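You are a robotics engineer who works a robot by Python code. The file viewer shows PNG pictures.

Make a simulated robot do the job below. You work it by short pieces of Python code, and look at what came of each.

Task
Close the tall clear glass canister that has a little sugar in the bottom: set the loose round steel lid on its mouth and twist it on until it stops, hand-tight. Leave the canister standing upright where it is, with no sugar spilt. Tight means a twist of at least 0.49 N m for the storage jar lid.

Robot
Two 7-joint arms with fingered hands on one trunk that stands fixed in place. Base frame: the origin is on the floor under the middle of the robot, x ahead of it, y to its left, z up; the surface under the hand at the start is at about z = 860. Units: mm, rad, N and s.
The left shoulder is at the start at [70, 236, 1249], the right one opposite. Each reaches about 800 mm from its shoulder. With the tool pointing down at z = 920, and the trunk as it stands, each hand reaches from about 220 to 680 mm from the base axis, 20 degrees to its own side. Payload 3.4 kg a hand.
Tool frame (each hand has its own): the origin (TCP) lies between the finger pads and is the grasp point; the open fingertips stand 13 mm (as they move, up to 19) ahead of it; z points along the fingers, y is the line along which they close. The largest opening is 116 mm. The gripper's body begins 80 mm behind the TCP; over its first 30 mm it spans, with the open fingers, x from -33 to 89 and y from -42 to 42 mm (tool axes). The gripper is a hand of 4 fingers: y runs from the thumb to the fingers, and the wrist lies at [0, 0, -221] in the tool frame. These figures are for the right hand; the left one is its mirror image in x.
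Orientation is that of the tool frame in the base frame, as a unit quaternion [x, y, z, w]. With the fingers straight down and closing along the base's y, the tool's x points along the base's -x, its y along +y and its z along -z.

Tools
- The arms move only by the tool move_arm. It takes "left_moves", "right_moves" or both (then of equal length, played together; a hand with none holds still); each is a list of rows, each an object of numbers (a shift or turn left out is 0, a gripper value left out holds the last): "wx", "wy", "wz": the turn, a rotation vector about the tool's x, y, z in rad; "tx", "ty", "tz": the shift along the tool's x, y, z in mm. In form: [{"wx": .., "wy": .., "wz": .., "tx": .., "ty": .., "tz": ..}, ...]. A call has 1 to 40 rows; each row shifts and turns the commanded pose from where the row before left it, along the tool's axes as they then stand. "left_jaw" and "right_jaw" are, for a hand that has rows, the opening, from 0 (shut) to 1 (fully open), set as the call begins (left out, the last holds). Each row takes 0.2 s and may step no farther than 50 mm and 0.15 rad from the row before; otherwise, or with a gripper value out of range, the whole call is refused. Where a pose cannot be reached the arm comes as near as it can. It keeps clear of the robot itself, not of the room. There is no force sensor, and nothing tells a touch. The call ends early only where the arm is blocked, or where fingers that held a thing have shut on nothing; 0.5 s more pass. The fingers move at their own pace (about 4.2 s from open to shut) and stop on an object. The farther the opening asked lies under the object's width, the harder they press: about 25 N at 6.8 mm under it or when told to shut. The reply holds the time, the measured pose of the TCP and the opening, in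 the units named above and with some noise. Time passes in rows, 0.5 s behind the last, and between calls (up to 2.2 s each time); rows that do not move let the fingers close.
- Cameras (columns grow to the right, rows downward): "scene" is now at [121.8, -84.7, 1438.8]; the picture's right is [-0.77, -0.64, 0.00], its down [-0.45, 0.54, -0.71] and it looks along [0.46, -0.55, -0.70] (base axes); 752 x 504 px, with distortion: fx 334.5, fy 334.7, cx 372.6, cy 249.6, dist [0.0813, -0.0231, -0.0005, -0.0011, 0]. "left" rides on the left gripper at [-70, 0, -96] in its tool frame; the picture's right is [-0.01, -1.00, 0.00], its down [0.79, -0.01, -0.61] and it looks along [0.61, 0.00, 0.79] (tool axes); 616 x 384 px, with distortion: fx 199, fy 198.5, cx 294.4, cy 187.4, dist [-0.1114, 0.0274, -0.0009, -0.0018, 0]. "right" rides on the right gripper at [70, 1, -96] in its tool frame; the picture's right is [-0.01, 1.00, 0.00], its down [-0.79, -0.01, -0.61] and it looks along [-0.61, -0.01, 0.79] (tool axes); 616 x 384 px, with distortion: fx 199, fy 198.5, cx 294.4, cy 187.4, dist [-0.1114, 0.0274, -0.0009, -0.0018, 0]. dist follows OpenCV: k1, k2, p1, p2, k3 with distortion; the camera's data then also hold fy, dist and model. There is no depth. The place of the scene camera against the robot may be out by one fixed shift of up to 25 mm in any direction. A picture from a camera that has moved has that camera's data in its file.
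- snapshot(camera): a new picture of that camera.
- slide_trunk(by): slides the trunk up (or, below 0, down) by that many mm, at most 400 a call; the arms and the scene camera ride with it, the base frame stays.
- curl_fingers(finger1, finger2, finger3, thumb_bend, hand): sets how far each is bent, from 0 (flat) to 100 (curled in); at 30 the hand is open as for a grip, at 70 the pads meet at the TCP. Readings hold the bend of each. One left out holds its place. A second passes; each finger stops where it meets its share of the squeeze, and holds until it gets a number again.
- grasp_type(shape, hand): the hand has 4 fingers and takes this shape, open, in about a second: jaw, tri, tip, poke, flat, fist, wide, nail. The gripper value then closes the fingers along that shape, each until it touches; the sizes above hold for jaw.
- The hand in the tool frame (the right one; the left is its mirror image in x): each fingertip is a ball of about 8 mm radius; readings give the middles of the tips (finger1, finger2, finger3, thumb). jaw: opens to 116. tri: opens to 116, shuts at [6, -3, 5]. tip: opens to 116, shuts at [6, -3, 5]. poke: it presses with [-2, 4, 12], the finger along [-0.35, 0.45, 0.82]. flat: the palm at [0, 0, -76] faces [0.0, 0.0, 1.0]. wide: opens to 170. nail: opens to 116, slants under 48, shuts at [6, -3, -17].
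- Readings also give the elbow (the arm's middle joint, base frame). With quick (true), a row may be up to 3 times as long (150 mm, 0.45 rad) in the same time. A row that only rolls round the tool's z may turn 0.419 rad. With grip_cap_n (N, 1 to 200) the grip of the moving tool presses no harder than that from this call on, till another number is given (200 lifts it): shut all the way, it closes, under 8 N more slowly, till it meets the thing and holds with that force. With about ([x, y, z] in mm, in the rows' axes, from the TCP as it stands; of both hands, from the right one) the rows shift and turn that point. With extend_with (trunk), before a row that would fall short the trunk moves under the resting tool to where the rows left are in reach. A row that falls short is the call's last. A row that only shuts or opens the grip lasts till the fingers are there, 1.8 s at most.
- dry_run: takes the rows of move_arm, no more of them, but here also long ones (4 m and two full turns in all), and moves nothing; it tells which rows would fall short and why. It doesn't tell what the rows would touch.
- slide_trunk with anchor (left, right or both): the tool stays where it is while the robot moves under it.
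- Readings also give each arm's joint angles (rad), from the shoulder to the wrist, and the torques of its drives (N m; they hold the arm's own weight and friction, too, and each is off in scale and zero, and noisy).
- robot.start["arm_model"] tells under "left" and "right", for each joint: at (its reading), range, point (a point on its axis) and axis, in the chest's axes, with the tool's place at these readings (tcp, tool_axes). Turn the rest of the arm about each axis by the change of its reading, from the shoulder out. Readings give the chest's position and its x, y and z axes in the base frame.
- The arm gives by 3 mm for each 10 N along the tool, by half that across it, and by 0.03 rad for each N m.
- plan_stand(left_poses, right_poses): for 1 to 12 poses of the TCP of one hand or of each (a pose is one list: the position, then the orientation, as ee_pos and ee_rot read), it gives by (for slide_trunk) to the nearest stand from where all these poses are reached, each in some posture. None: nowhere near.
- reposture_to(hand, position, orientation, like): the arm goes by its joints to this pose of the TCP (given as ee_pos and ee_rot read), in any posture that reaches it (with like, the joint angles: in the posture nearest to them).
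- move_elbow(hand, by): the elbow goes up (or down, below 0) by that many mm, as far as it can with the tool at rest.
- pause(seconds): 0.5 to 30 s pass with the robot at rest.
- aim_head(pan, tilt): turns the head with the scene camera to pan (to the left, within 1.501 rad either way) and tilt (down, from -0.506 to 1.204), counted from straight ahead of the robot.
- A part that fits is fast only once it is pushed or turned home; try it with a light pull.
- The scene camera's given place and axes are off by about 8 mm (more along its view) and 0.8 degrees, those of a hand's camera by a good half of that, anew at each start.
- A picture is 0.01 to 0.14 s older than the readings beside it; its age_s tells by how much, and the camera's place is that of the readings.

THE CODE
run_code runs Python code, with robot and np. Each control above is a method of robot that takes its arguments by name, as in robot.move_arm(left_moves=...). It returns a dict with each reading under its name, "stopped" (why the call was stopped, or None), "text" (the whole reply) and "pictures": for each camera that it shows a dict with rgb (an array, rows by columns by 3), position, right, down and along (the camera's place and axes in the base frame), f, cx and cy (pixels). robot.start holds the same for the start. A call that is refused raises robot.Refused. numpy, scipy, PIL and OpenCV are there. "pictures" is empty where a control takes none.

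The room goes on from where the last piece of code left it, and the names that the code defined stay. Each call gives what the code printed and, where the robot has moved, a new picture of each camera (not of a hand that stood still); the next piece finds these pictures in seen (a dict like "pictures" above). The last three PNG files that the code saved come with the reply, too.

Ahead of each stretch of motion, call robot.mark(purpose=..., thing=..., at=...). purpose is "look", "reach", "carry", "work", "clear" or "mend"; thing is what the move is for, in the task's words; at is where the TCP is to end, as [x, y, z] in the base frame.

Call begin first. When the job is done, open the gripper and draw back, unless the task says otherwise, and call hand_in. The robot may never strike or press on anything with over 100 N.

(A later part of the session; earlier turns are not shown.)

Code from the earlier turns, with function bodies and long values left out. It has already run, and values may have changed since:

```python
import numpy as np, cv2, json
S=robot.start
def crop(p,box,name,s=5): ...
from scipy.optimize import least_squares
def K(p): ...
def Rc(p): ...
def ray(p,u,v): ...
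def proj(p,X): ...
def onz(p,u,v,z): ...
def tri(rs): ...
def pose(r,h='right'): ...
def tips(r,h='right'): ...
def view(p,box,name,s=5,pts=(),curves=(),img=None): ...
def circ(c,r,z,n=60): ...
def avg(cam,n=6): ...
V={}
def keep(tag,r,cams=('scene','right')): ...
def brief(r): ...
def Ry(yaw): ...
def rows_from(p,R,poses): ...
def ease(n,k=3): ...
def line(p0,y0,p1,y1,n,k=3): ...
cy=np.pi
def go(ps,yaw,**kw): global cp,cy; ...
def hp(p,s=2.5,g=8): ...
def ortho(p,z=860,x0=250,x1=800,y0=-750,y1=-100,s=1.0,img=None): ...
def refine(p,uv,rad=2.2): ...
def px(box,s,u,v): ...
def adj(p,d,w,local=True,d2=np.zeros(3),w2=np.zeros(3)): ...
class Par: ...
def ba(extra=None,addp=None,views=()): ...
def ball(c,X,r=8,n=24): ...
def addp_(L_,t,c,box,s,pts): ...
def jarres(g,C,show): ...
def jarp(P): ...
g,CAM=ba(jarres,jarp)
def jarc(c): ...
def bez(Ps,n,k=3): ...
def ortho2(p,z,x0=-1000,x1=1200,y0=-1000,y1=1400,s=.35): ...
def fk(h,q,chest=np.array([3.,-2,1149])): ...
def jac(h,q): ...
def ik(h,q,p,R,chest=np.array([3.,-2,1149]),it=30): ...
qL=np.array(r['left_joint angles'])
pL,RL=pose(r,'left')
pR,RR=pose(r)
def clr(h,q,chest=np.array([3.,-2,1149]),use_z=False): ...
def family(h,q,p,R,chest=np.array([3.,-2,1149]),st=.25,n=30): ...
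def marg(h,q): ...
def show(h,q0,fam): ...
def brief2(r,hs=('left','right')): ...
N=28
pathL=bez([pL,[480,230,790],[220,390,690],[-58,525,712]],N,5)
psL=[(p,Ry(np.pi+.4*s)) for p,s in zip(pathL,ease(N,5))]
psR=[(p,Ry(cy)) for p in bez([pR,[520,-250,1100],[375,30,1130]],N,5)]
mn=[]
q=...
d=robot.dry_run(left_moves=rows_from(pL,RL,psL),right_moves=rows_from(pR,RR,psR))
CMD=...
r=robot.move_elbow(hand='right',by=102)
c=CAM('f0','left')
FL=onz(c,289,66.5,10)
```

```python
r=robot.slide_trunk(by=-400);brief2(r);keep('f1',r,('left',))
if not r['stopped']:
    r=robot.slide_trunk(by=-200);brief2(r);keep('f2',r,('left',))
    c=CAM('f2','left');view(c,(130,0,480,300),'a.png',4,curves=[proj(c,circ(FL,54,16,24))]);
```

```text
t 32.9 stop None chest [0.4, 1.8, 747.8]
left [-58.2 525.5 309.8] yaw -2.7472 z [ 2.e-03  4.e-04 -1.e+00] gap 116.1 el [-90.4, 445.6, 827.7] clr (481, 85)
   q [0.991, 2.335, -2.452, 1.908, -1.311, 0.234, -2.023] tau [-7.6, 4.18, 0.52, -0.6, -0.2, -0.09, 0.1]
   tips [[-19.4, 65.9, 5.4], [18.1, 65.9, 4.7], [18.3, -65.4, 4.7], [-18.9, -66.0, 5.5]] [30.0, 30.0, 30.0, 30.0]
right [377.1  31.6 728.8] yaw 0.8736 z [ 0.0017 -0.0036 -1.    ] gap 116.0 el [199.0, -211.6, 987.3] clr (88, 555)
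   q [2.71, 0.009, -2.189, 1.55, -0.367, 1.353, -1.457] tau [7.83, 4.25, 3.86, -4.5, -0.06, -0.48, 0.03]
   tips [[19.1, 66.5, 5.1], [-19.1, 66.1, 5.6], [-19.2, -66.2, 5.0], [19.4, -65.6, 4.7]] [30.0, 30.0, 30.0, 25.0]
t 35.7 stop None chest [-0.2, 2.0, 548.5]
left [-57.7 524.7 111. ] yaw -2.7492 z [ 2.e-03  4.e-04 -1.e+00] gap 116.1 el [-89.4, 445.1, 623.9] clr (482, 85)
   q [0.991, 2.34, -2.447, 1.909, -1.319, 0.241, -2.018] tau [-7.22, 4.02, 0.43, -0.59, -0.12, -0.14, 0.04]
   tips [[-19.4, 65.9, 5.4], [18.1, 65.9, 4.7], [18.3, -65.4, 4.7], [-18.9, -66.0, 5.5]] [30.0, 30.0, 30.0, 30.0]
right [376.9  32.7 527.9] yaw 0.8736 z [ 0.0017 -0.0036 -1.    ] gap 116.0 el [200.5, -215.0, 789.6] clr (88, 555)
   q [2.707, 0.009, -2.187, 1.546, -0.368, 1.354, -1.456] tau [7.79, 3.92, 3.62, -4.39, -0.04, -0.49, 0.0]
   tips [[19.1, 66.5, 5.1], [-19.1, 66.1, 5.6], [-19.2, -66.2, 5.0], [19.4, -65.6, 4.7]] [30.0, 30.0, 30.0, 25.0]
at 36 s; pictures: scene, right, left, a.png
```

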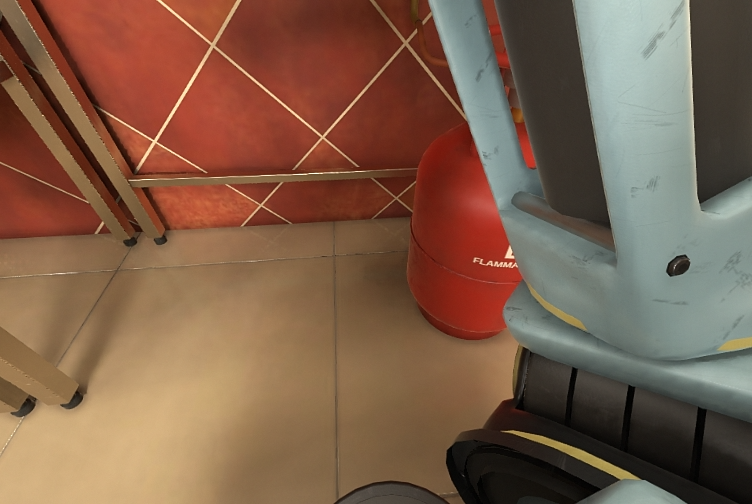

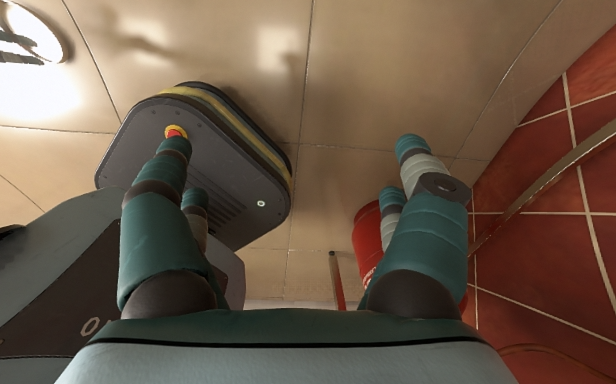

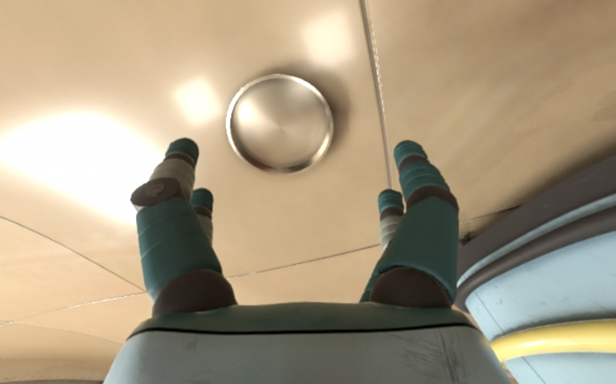

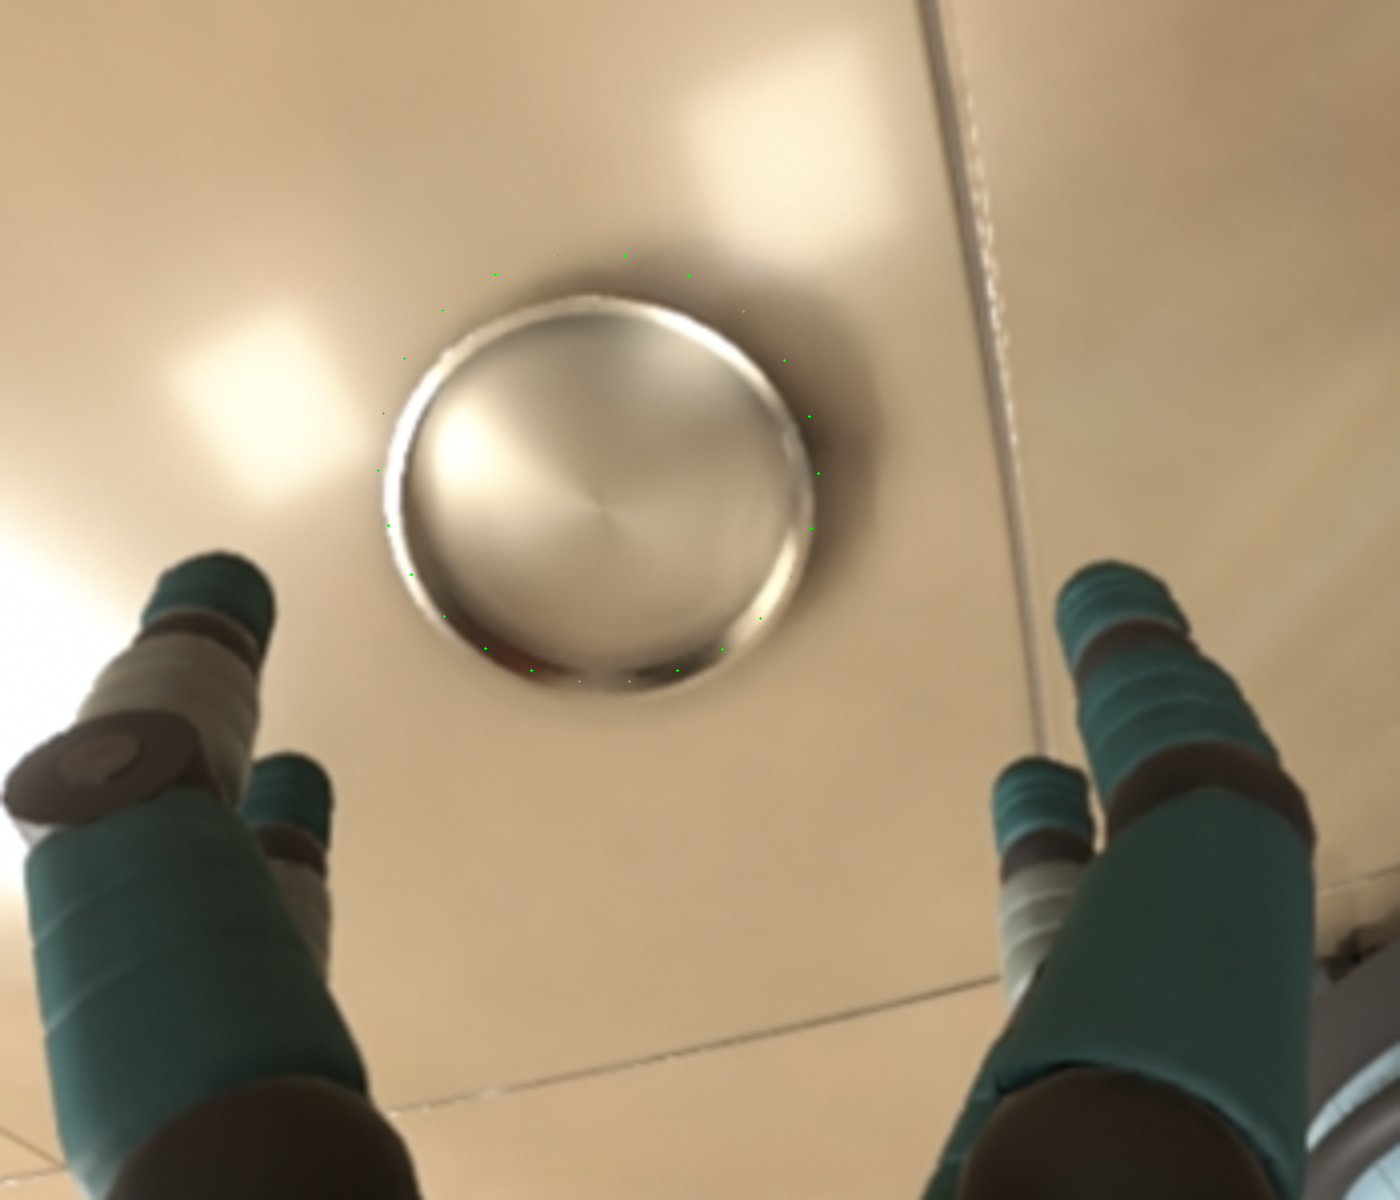

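```python
view(V['f1']['left'],(245,50,325,130),'a.png',12)
view(V['f2']['left'],(215,62,345,187),'b.png',9)
keep('f2r',r,('right',));view(V['f2r']['right'],(0,0,100,80),'c.png',10)
for t in('s0','s1','f0','f1','f2'):
    p,R=pose(V[t]['r'],'left'); c=V[t]['left']; print(R.inv().apply(c['position']-p).round(1), R.inv().apply(c['along']).round(4))
for t in('s0','s1','s2','s3','s4'):
    p,R=pose(V[t]['r']); c=V[t]['right']; print(R.inv().apply(c['position']-p).round(1), R.inv().apply(c['along']).round(4))
```

```text
[-68.2   0.8 -94.2] [ 0.6076 -0.0066  0.7942]
[-69.5   0.7 -96.2] [ 0.6071 -0.0069  0.7945]
[-70.    1.  -96.6] [ 0.6072 -0.0056  0.7944]
[-69.   -0.2 -97.3] [ 0.6064 -0.0034  0.7951]
[-68.5   1.4 -94.7] [ 0.6086 -0.0049  0.7935]
[ 68.6  -0.1 -93.8] [-0.608  -0.0064  0.794 ]
[ 69.7   1.3 -95.3] [-0.6075 -0.0062  0.7943]
[ 69.7   0.8 -96.4] [-0.6083 -0.0046  0.7937]
[ 70.3  -0.3 -94.2] [-0.6067 -0.004   0.795 ]
[ 68.8   1.7 -94.2] [-0.6071 -0.0067  0.7946]
at 36 s; pictures: a.png, b.png, c.png
```

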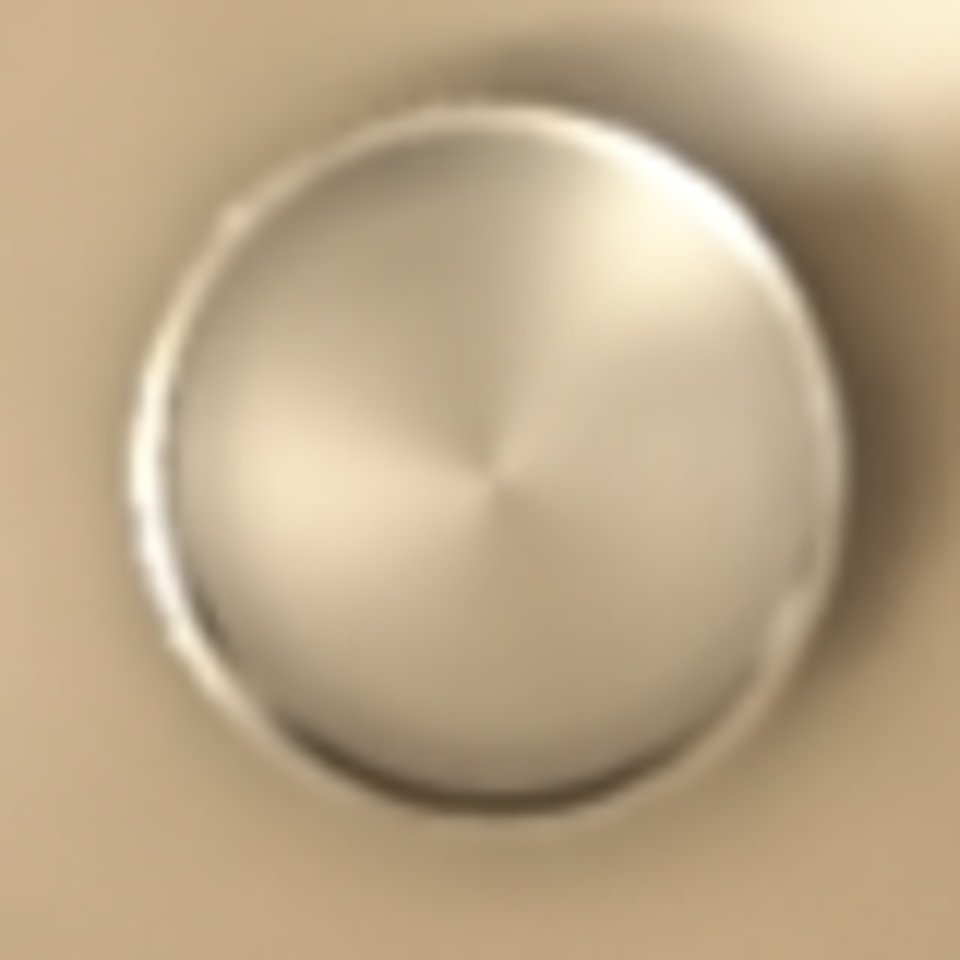

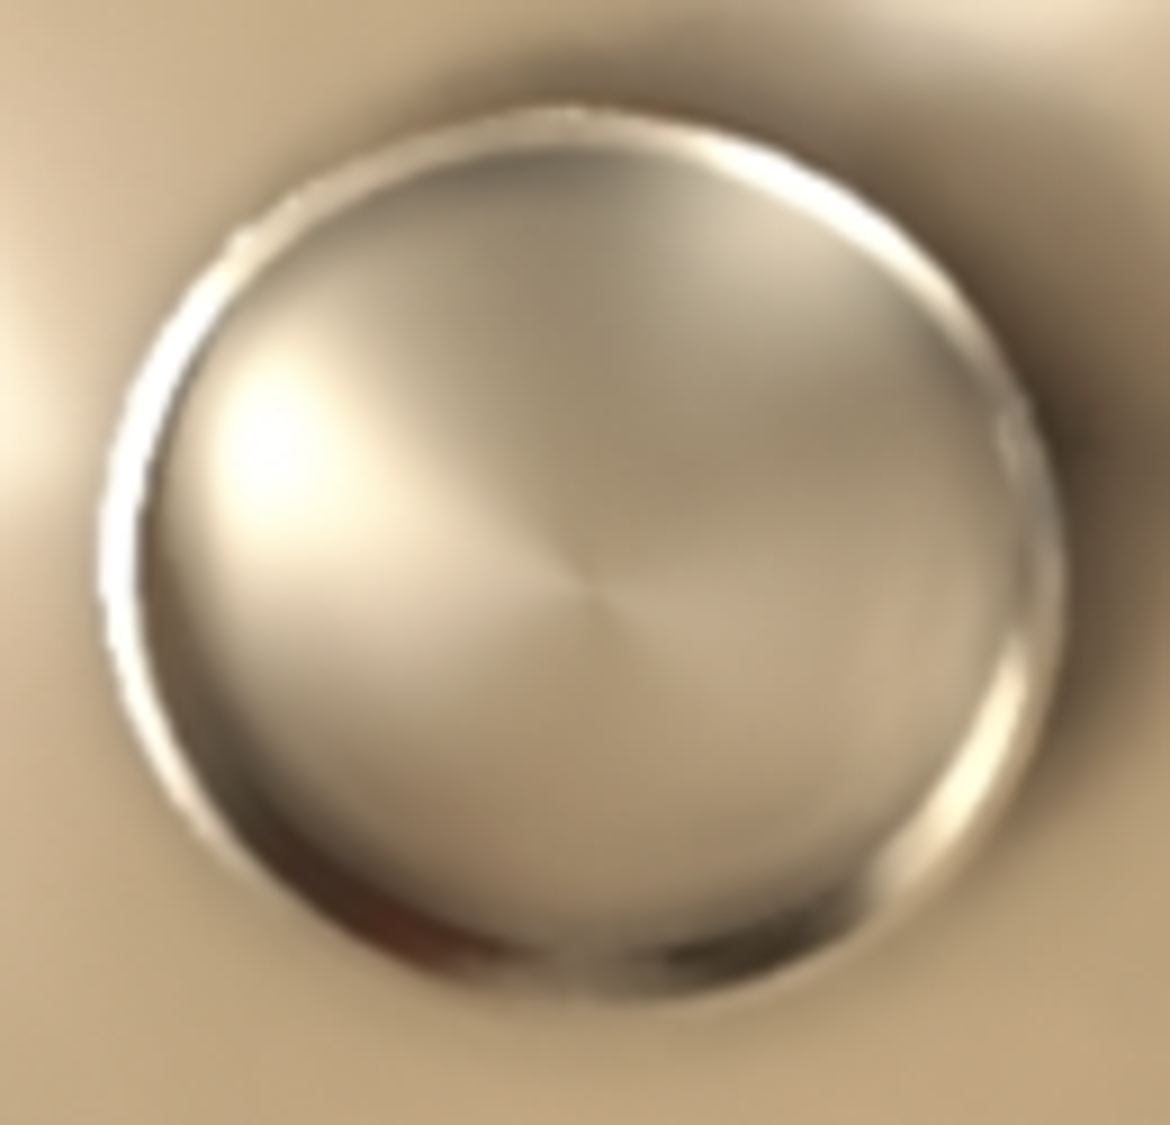

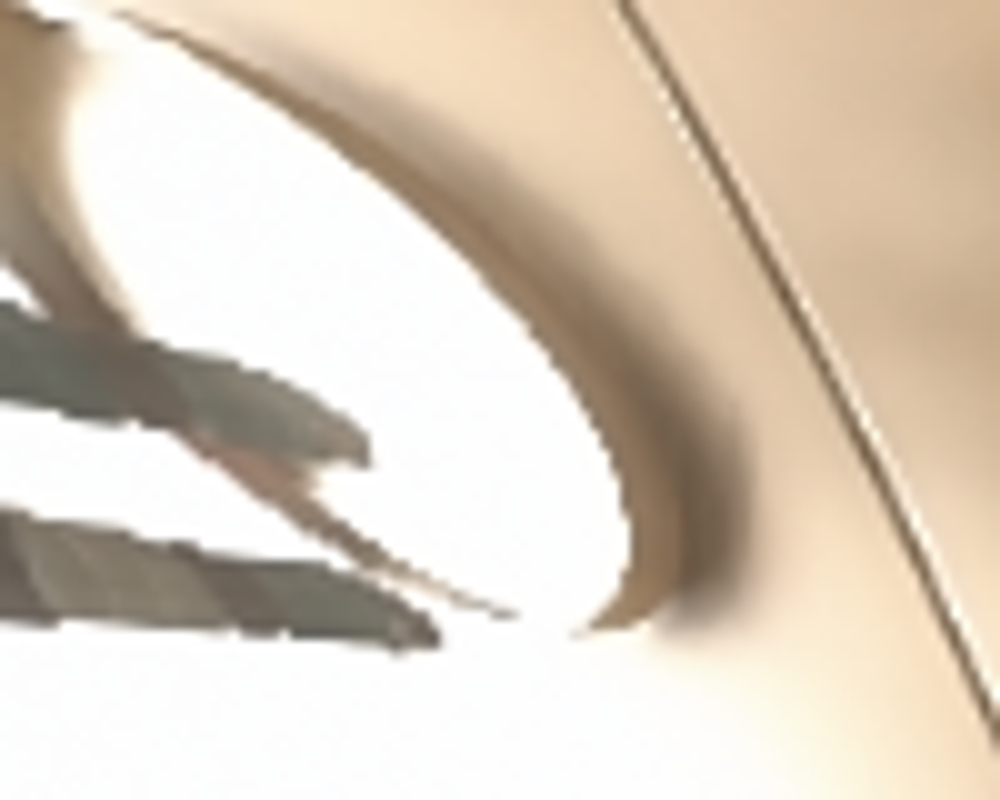

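```python
print(np.array([x['pictures']['left']['position'] for x in avg('left',5)[1]]))
camL=dict(V['f2']['left']);camL['position']=np.array([-69.7,0.3,-95.9])
for k in('right','down','along'): camL[k]=np.mean([pose(V[t]['r'],'left')[1].inv().apply(V[t]['left'][k]) for t in('s0','s1','f0','f1','f2')],0)
TL=[(0,0,+1,px((130,0),4,274,0)[0]),(3,0,-1,px((130,0),4,1057,0)[0]),(1,0,+1,px((130,0),4,333,0)[0]),(2,0,-1,px((130,0),4,993,0)[0]),
    (0,1,-1,552.5/4-.5),(3,1,-1,562.5/4-.5),(1,1,-1,752.5/4-.5),(2,1,-1,757.5/4-.5)]
E=[]
addp_(E,'f2','left',(215,62),9,[(98,560),(125,400),(235,240),(400,140),(580,105),(780,155),(940,278),(1030,420),(1068,580),(1030,770),(880,940),(600,1020),(200,830),(125,720)])
addp_(E,'f1','left',(245,50),12,[(129,470),(490,100),(848,470),(500,835),(740,215),(215,690),(225,215),(760,710)])
CEN=[('f2',px((215,62),9,594,594)),('f1',px((245,50),12,493,483)),('f0',px((255,35),12,413,393))]
def res(y,show=False):
    d,w,X,R_,zc=y[:3],y[3:6],y[6:9],y[9],y[10];n=y[11:].reshape(3,6)
    C={t:adj(V[t]['left'],d,w,True,n[i,:3]*.8,n[i,3:]*.0015) for i,t in enumerate(('f0','f1','f2'))}
    o=[(d-g['leftd'])/3,(w-g['leftw'])/.004,y[11:],[(X[2]-zc-13)/2,(R_-54)/1.5]]
    e=np.array([np.linalg.norm(onz(C[t],*q,X[2])[:2]-X[:2])-R_ for t,_,q in E]);o.append(e/.8)
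    e2=np.concatenate([proj(C[t],[X[0],X[1],zc])[0]-q for t,q in CEN]);o.append(e2/.4)
    ct=adj(camL,d,w);U=[ball(ct,np.array(x),7.7,120) for x in S['left_fingertips']]
    e3=np.array([sgn*np.max(sgn*U[i][:,ax])-val for i,ax,sgn,val in TL]);o.append(e3/.7)
    if show:print(e.round(1),e2.round(1),e3.round(1))
    return np.concatenate(o)
sol=least_squares(res,np.r_[g['leftd'],g['leftw'],-68,538,16,54,3,np.zeros(18)],x_scale='jac');res(sol.x,True)
print(sol.x[:11].round(4),np.sqrt(np.diag(np.linalg.inv(sol.jac.T@sol.jac)))[:11].round(3))
LD,LW=sol.x[:3],sol.x[3:6];FL=sol.x[6:9]
ctL=adj(camL,LD,LW)
```

```text
[[  4.9 552.2 205.8]
 [  4.9 552.2 205.8]
 [  4.9 552.2 205.8]
 [  4.9 552.2 205.8]
 [  4.9 552.2 205.8]]
[ 0.3  0.2 -0.3 -0.5  0.1 -0.2 -0.6 -0.5  0.1  0.6 -0.1 -1.2 -0.3  1.1
  1.1  0.1  0.9 -0.4  0.  -0.5  0.3 -0.1] [-0.4 -0.1 -0.1 -0.4  0.   0.2] [ 0.4 -0.1 -0.1 -0.3 -0.7 -0.4  0.7  0.5]
[-2.665000e+00 -1.112700e+00 -2.257600e+00 -8.000000e-03  6.400000e-03
  4.600000e-03 -7.143780e+01  5.377141e+02  1.264660e+01  5.465180e+01
  6.185000e-01] [5.030e-01 4.010e-01 4.830e-01 3.000e-03 3.000e-03 2.000e-03 1.281e+00
 9.160e-01 2.818e+00 6.030e-01 3.050e+00]
at 36 s; pictures: none, as the robot has not moved
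```

```python
def mv(left=None,right=None,hs=None,**kw):
    a={}
    for h,ps in(('left',left),('right',right)):
        if ps: a[h+'_moves']=rows_from(np.array(CMD[h][0],float),CMD[h][1],ps)
    r=robot.move_arm(**a,**kw)
    for h,ps in(('left',left),('right',right)):
        if ps: CMD[h]=(np.array(ps[-1][0],float),ps[-1][1])
    if r['stopped']:
        print(r['text'][-300:])
        for h in CMD: CMD[h]=pose(r,h)
    brief2(r,hs or [h for h,ps in(('left',left),('right',right)) if ps]);return r
for h in CMD: CMD[h]=(CMD[h][0]+[0,0,-600],CMD[h][1])
p0,R0=CMD['left'];T=np.array([-71.5,537.8,13.8])
robot.mark(purpose='mend',thing='round steel lid',at=[-71.5,537.8,13])
ps=[(np.r_[p0[:2]+(T-p0)[:2]*min(1,s/.6),p0[2]+(T-p0)[2]*s],R0) for s in [.06,.2,.42,.64,.8,.91,.97,1]]
r=mv(left=ps)
keep('f3',r,('left','right'))
def CL(t): return adj(V[t]['left'],LD,LW)
c=CL('f3');print(c['position'],V['f3']['left']['position']);view(c,(130,30,480,280),'a.png',4,curves=[proj(c,circ(FL,54.6,FL[2]))]);
view(V['f3']['right'],(0,0,100,90),'c.png',10);
```

```text
t 37.0 stop None chest [-0.4, 1.9, 549.0]
left [-70.9 535.1  57. ] yaw -2.7409 z [-4.0e-04 -8.2e-03 -1.0e+00] gap 116.1 el [-152.8, 399.2, 538.3] clr (482, 86)
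   q [1.508, 2.562, -2.559, 1.686, -1.649, 0.555, -2.035] tau [-9.84, 0.54, 1.8, 0.25, -0.15, -0.11, 0.07]
   tips [[-19.4, 65.9, 5.4], [18.1, 65.9, 4.7], [18.3, -65.4, 4.7], [-18.9, -66.0, 5.5]] [30.0, 30.0, 30.0, 30.0]
[ -6.69094335 567.55183894 153.28816372] [ -7.7 564.2 152.2]
at 37 s; pictures: scene, left, a.png, c.png
```

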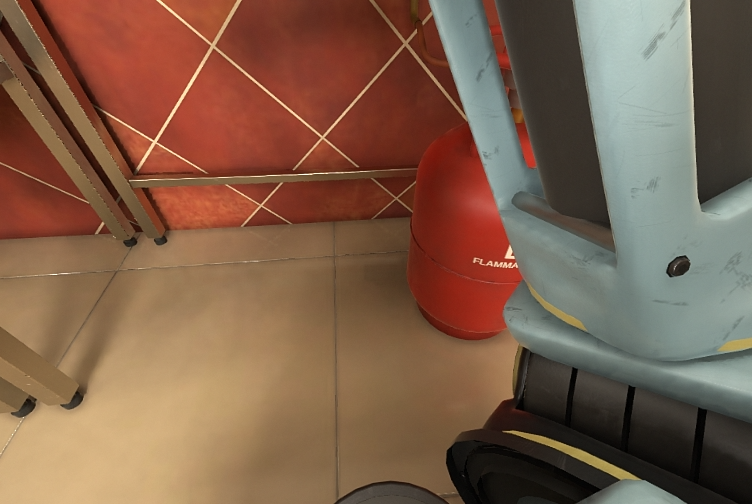

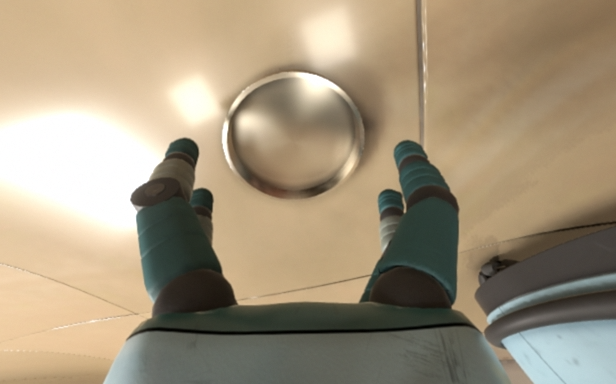

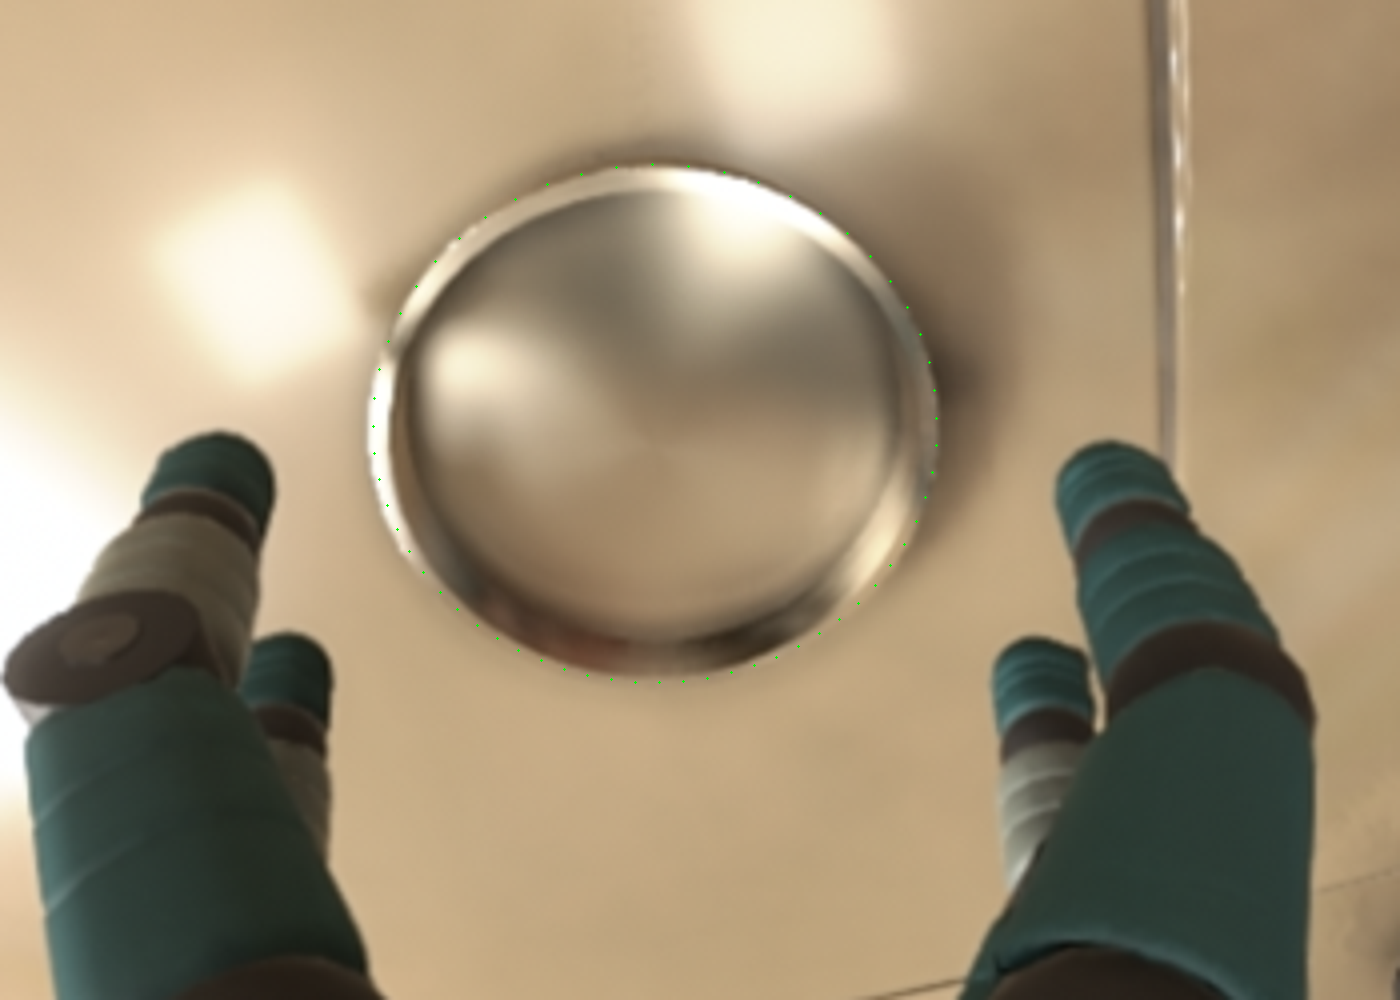

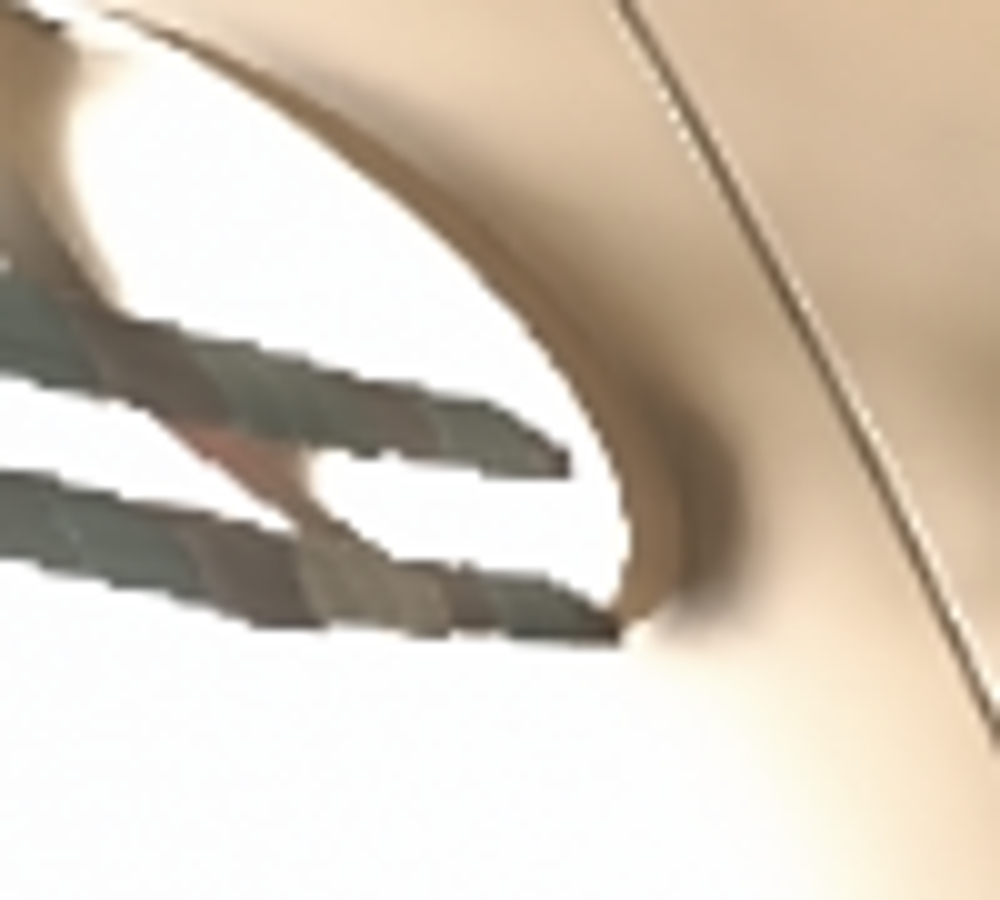

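```python
print(r['text'][:500],'...',r['text'][-500:]);print([k for k in r.keys()])
print(robot.dry_run(left_moves=[{'tz':0.}])['text']);print(tips(r,'left').round(1))
print(robot.dry_run(left_moves=[{'tz':15.},{'tz':15.},{'tz':13.}])['text'])
ch=np.array(r['chest position']);qL=np.array(r['left_joint angles'])
for q in family('left',[.7,2.,-2.4,1.6,-.3,.2,-2.6],T,R0,ch,st=.3): print(q.round(2),fk('left',q,ch)[2][3].round(),marg('left',q).round(2))
E3=[];addp_(E3,'f3','left',(130,30),4,[(368,425),(650,165),(939,425),(650,683),(460,237),(820,213),(405,548),(860,603)])
for R_ in(54,54.6,55.2):
    s=least_squares(lambda y:[np.linalg.norm(onz(ctL,*q,y[2])[:2]-y[:2])-R_ for _,_,q in E3],[0,0,44]);print(R_,s.x.round(1),s.fun.round(1))
```

```text
time: 37.0
left_ee_pos: [-70.9, 535.1, 57.0]
left_ee_rot: [-0.199, 0.98, -0.004, -0.001]
left_finger_gap: 116.1
left_shape: jaw
left_bend: [30.0, 30.0, 30.0, 30.0]
left_fingertips: [[-19.4, 65.9, 5.4], [18.1, 65.9, 4.7], [18.3, -65.4, 4.7], [-18.9, -66.0, 5.5]]
left_joint angles: [1.508, 2.562, -2.559, 1.686, -1.649, 0.555, -2.035]
left_joint torques: [-9.84, 0.54, 1.8, 0.25, -0.15, -0.11, 0.07]
left_elbow: [-152.8, 399.2, 538.3]
left hand out of reach, approached as far as the arm can: row 4 (r ... .1], [-19.1, 66.1, 5.6], [-19.2, -66.2, 5.0], [19.4, -65.6, 4.7]]
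right_joint angles: [2.709, 0.007, -2.19, 1.548, -0.367, 1.353, -1.457]
right_joint torques: [8.0, 3.88, 3.59, -4.65, -0.06, -0.44, 0.05]
right_elbow: [199.4, -215.0, 789.1]
left joints allow a turn about the tool's z of: [0.873, -5.061]
trunk travel left (down, up): [-55.0, 885.0]
chest position: [-0.4, 1.9, 549.0]
chest axes: [[1.0, -0.0001, -0.0002], [0.0001, 1.0, -0.0016], [0.0002, 0.0016, 1.0]]
head pan, tilt: [-0.876, 0.775]
['stopped', 'text', 'time', 'left_ee_pos', 'left_ee_rot', 'left_finger_gap', 'left_shape', 'left_bend', 'left_fingertips', 'left_joint angles', 'left_joint torques', 'left_elbow', 'left hand out of reach, approached as far as the arm can', 'right_ee_pos', 'right_ee_rot', 'right_finger_gap', 'right_shape', 'right_bend', 'right_fingertips', 'right_joint angles', 'right_joint torques', 'right_elbow', "left joints allow a turn about the tool's z of", 'trunk travel left (down, up)', 'chest position', 'chest axes', 'head pan, tilt', 'pictures']
every row is in reach
left fingertips at the last pose, as now bent (base frame): [[-78.0, 606.0, 51.0], [-113.0, 591.0, 51.0], [-61.0, 470.0, 51.0], [-26.0, 485.0, 51.0]]
[[ -78.7  603.3   51. ]
 [-113.3  588.7   51.9]
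 [ -62.2  467.7   52.9]
 [ -27.8  481.7   51.9]]
left hand would fall short: row 1, 2, 3 (row 1: joint 2, 3 at its end (1 is at the shoulder); short by 14.0 mm and 0.0 rad; another posture of the arm reaches the last pose; with extend_with the robot looks for a place from which the rows are in reach)
left fingertips at the last pose, as now bent (base frame): [[-78.0, 606.0, 8.0], [-113.0, 591.0, 8.0], [-61.0, 470.0, 8.0], [-26.0, 484.0, 8.0]]
54 [-2.3  2.1 41.8] [ 0.5 -0.3  0.4 -0.4 -0.4  0.   0.   0. ]
54.6 [-1.5  2.1 43.3] [ 0.6 -0.3  0.4 -0.4 -0.4  0.   0.   0. ]
55.2 [-0.8  2.  44.8] [ 0.6 -0.3  0.4 -0.4 -0.4  0.   0.   0. ]
at 37 s; pictures: scene
```

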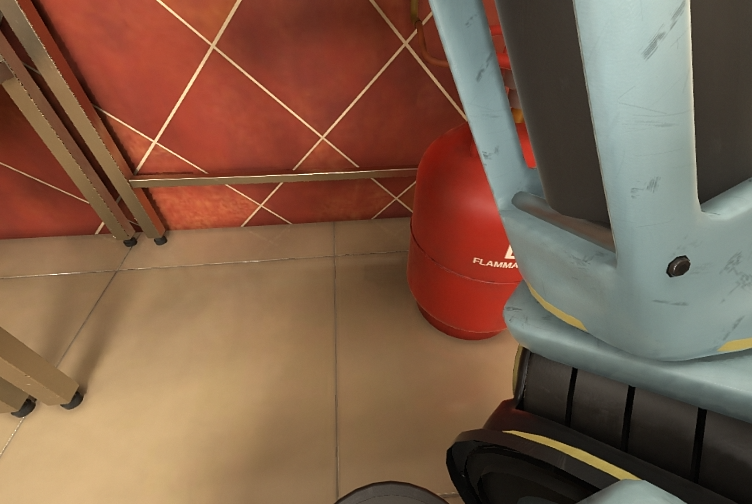

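```python
print(r['left hand out of reach, approached as far as the arm can'])
r=robot.slide_trunk(by=-43.5);brief2(r,['left'])
CMD['right']=(CMD['right'][0]+[0,0,-43.5],CMD['right'][1]);CMD['left']=(np.array([-70.5,537.5,12.8]),R0)
keep('f4',r,('left','right'))
c=CL('f4');print(V['f4']['left']['position']);view(c,(130,30,480,280),'a.png',4,curves=[proj(c,circ(FL,54.6,FL[2]))]);
view(V['f4']['right'],(0,0,100,90),'c.png',10);
```

```text
row 4 (row 4: joint 2, 3 at its end (1 is at the shoulder); short by 8.0 mm and 0.0 rad)
t 38.1 stop None chest [-0.4, 0.3, 505.5]
left [-71.3 535.4  14.5] yaw -2.7409 z [-0.0027 -0.0067 -1.    ] gap 116.1 el [-151.3, 398.8, 495.8] clr (480, 88)
   q [1.504, 2.562, -2.559, 1.688, -1.653, 0.552, -2.03] tau [-9.23, 0.19, 2.3, 0.19, -0.12, -0.11, 0.04]
   tips [[-19.4, 65.9, 5.4], [18.1, 65.9, 4.7], [18.3, -65.4, 4.7], [-18.9, -66.0, 5.5]] [30.0, 30.0, 30.0, 30.0]
[ -7.6 564.2 108.6]
at 38 s; pictures: scene, right, left, a.png, c.png
```

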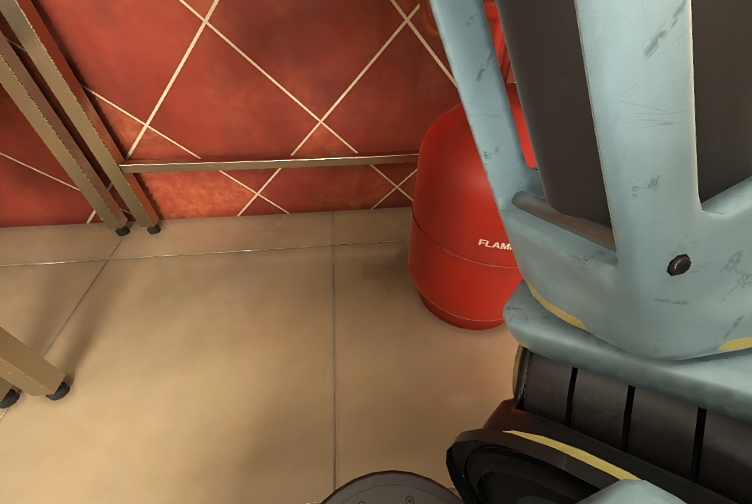

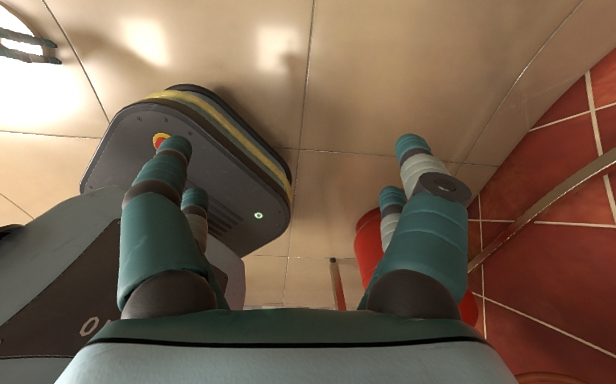

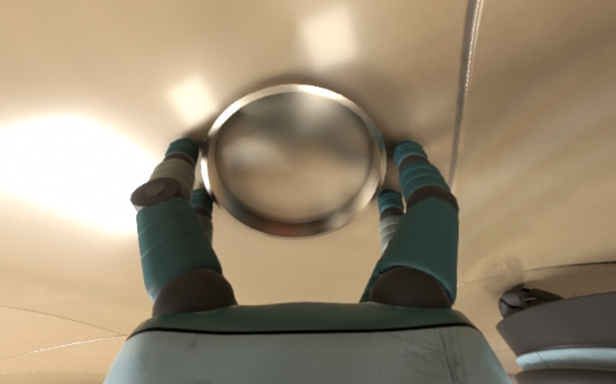

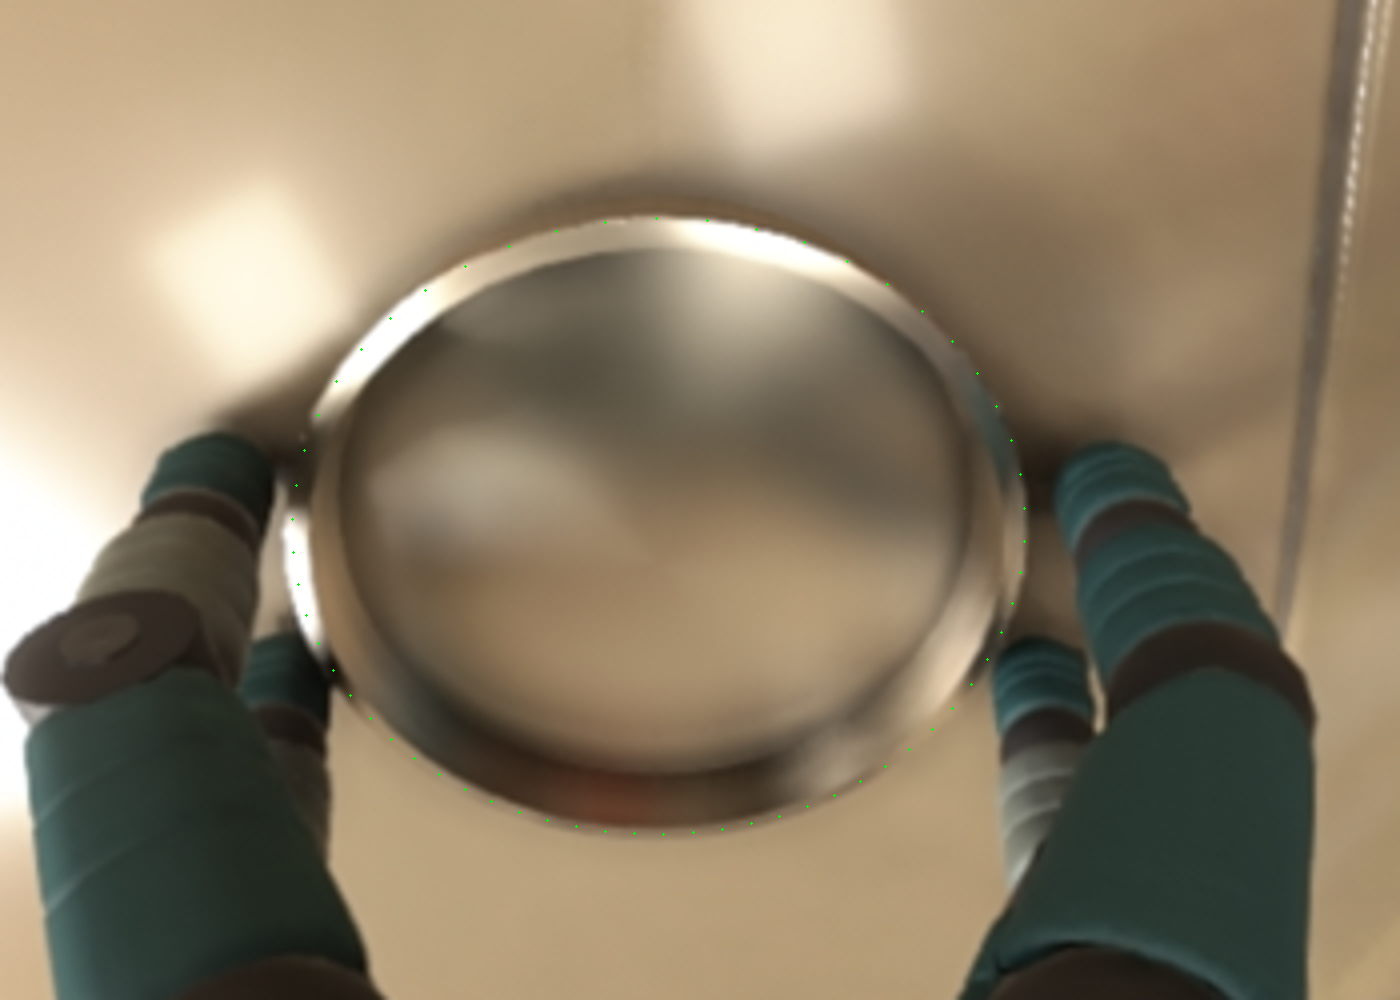

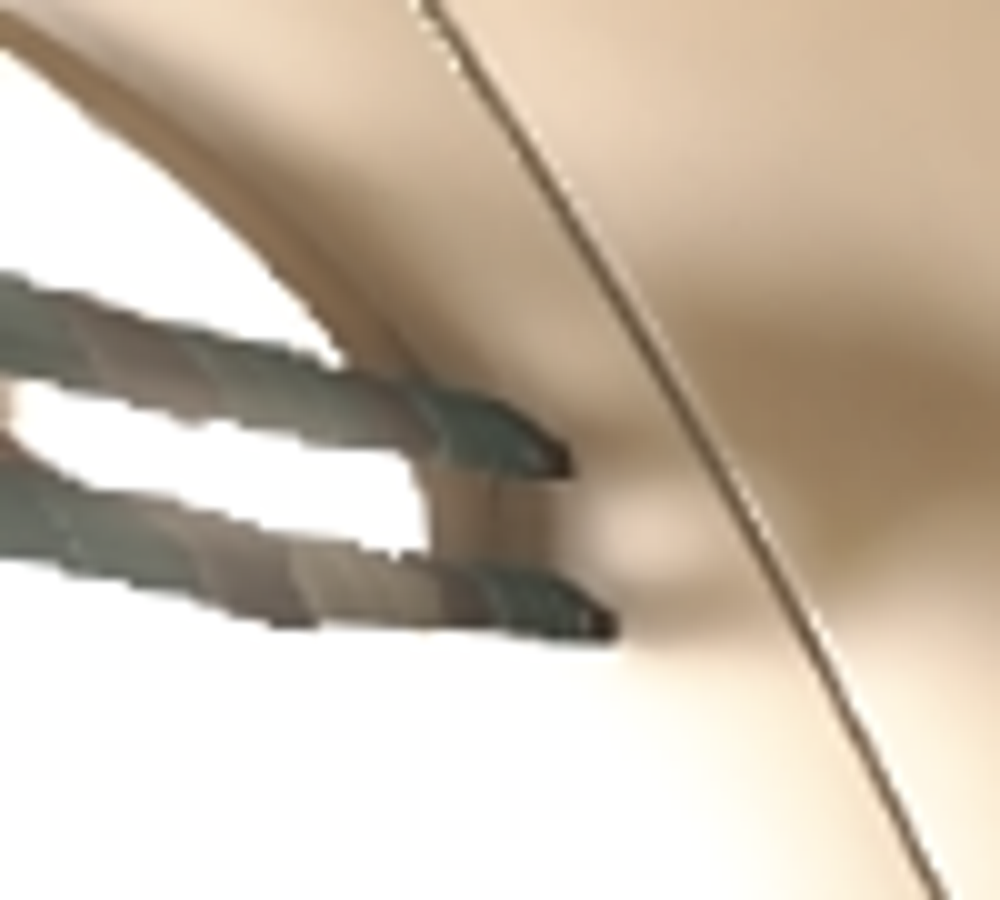

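```python
r=robot.move_arm(left_moves=[{'tz':0.}]*3,left_jaw=0.81,grip_cap_n=8);brief2(r,['left'])
def tipfit(r,h):
    t=np.array(r[h+'_fingertips']);s=least_squares(lambda y:np.linalg.norm(t[:,:2]-y[:2],axis=1)-y[2],[0,0,60]);return s.x.round(1),s.fun.round(1)
print(tipfit(r,'left'))
keep('f5',r,('left','right'))
c=CL('f5');view(c,(130,30,480,280),'a.png',4,curves=[proj(c,circ(FL,54.6,FL[2]))]+[ball(ctL,np.array(x)) for x in r['left_fingertips']]);
view(V['f5']['right'],(0,0,100,90),'c.png',10);
```

```text
t 39.1 stop None chest [-0.3, 0.2, 505.6]
left [-71.3 535.7  14.9] yaw -2.7429 z [-0.0012 -0.0043 -1.    ] gap 106.2 el [-151.3, 398.8, 495.8] clr (480, 87)
   q [1.504, 2.56, -2.559, 1.688, -1.655, 0.55, -2.026] tau [-8.97, -0.01, 1.56, 0.34, -0.16, 0.02, 0.1]
   tips [[-19.3, 57.7, 6.6], [18.9, 58.1, 6.4], [19.0, -55.9, 5.8], [-18.1, -58.4, 5.8]] [36.0, 36.0, 37.0, 34.0]
(array([-1.5,  0.4, 60.6]), array([-0.6,  0.6, -0.6,  0.6]))
at 39 s; pictures: scene, left, a.png, c.png
```

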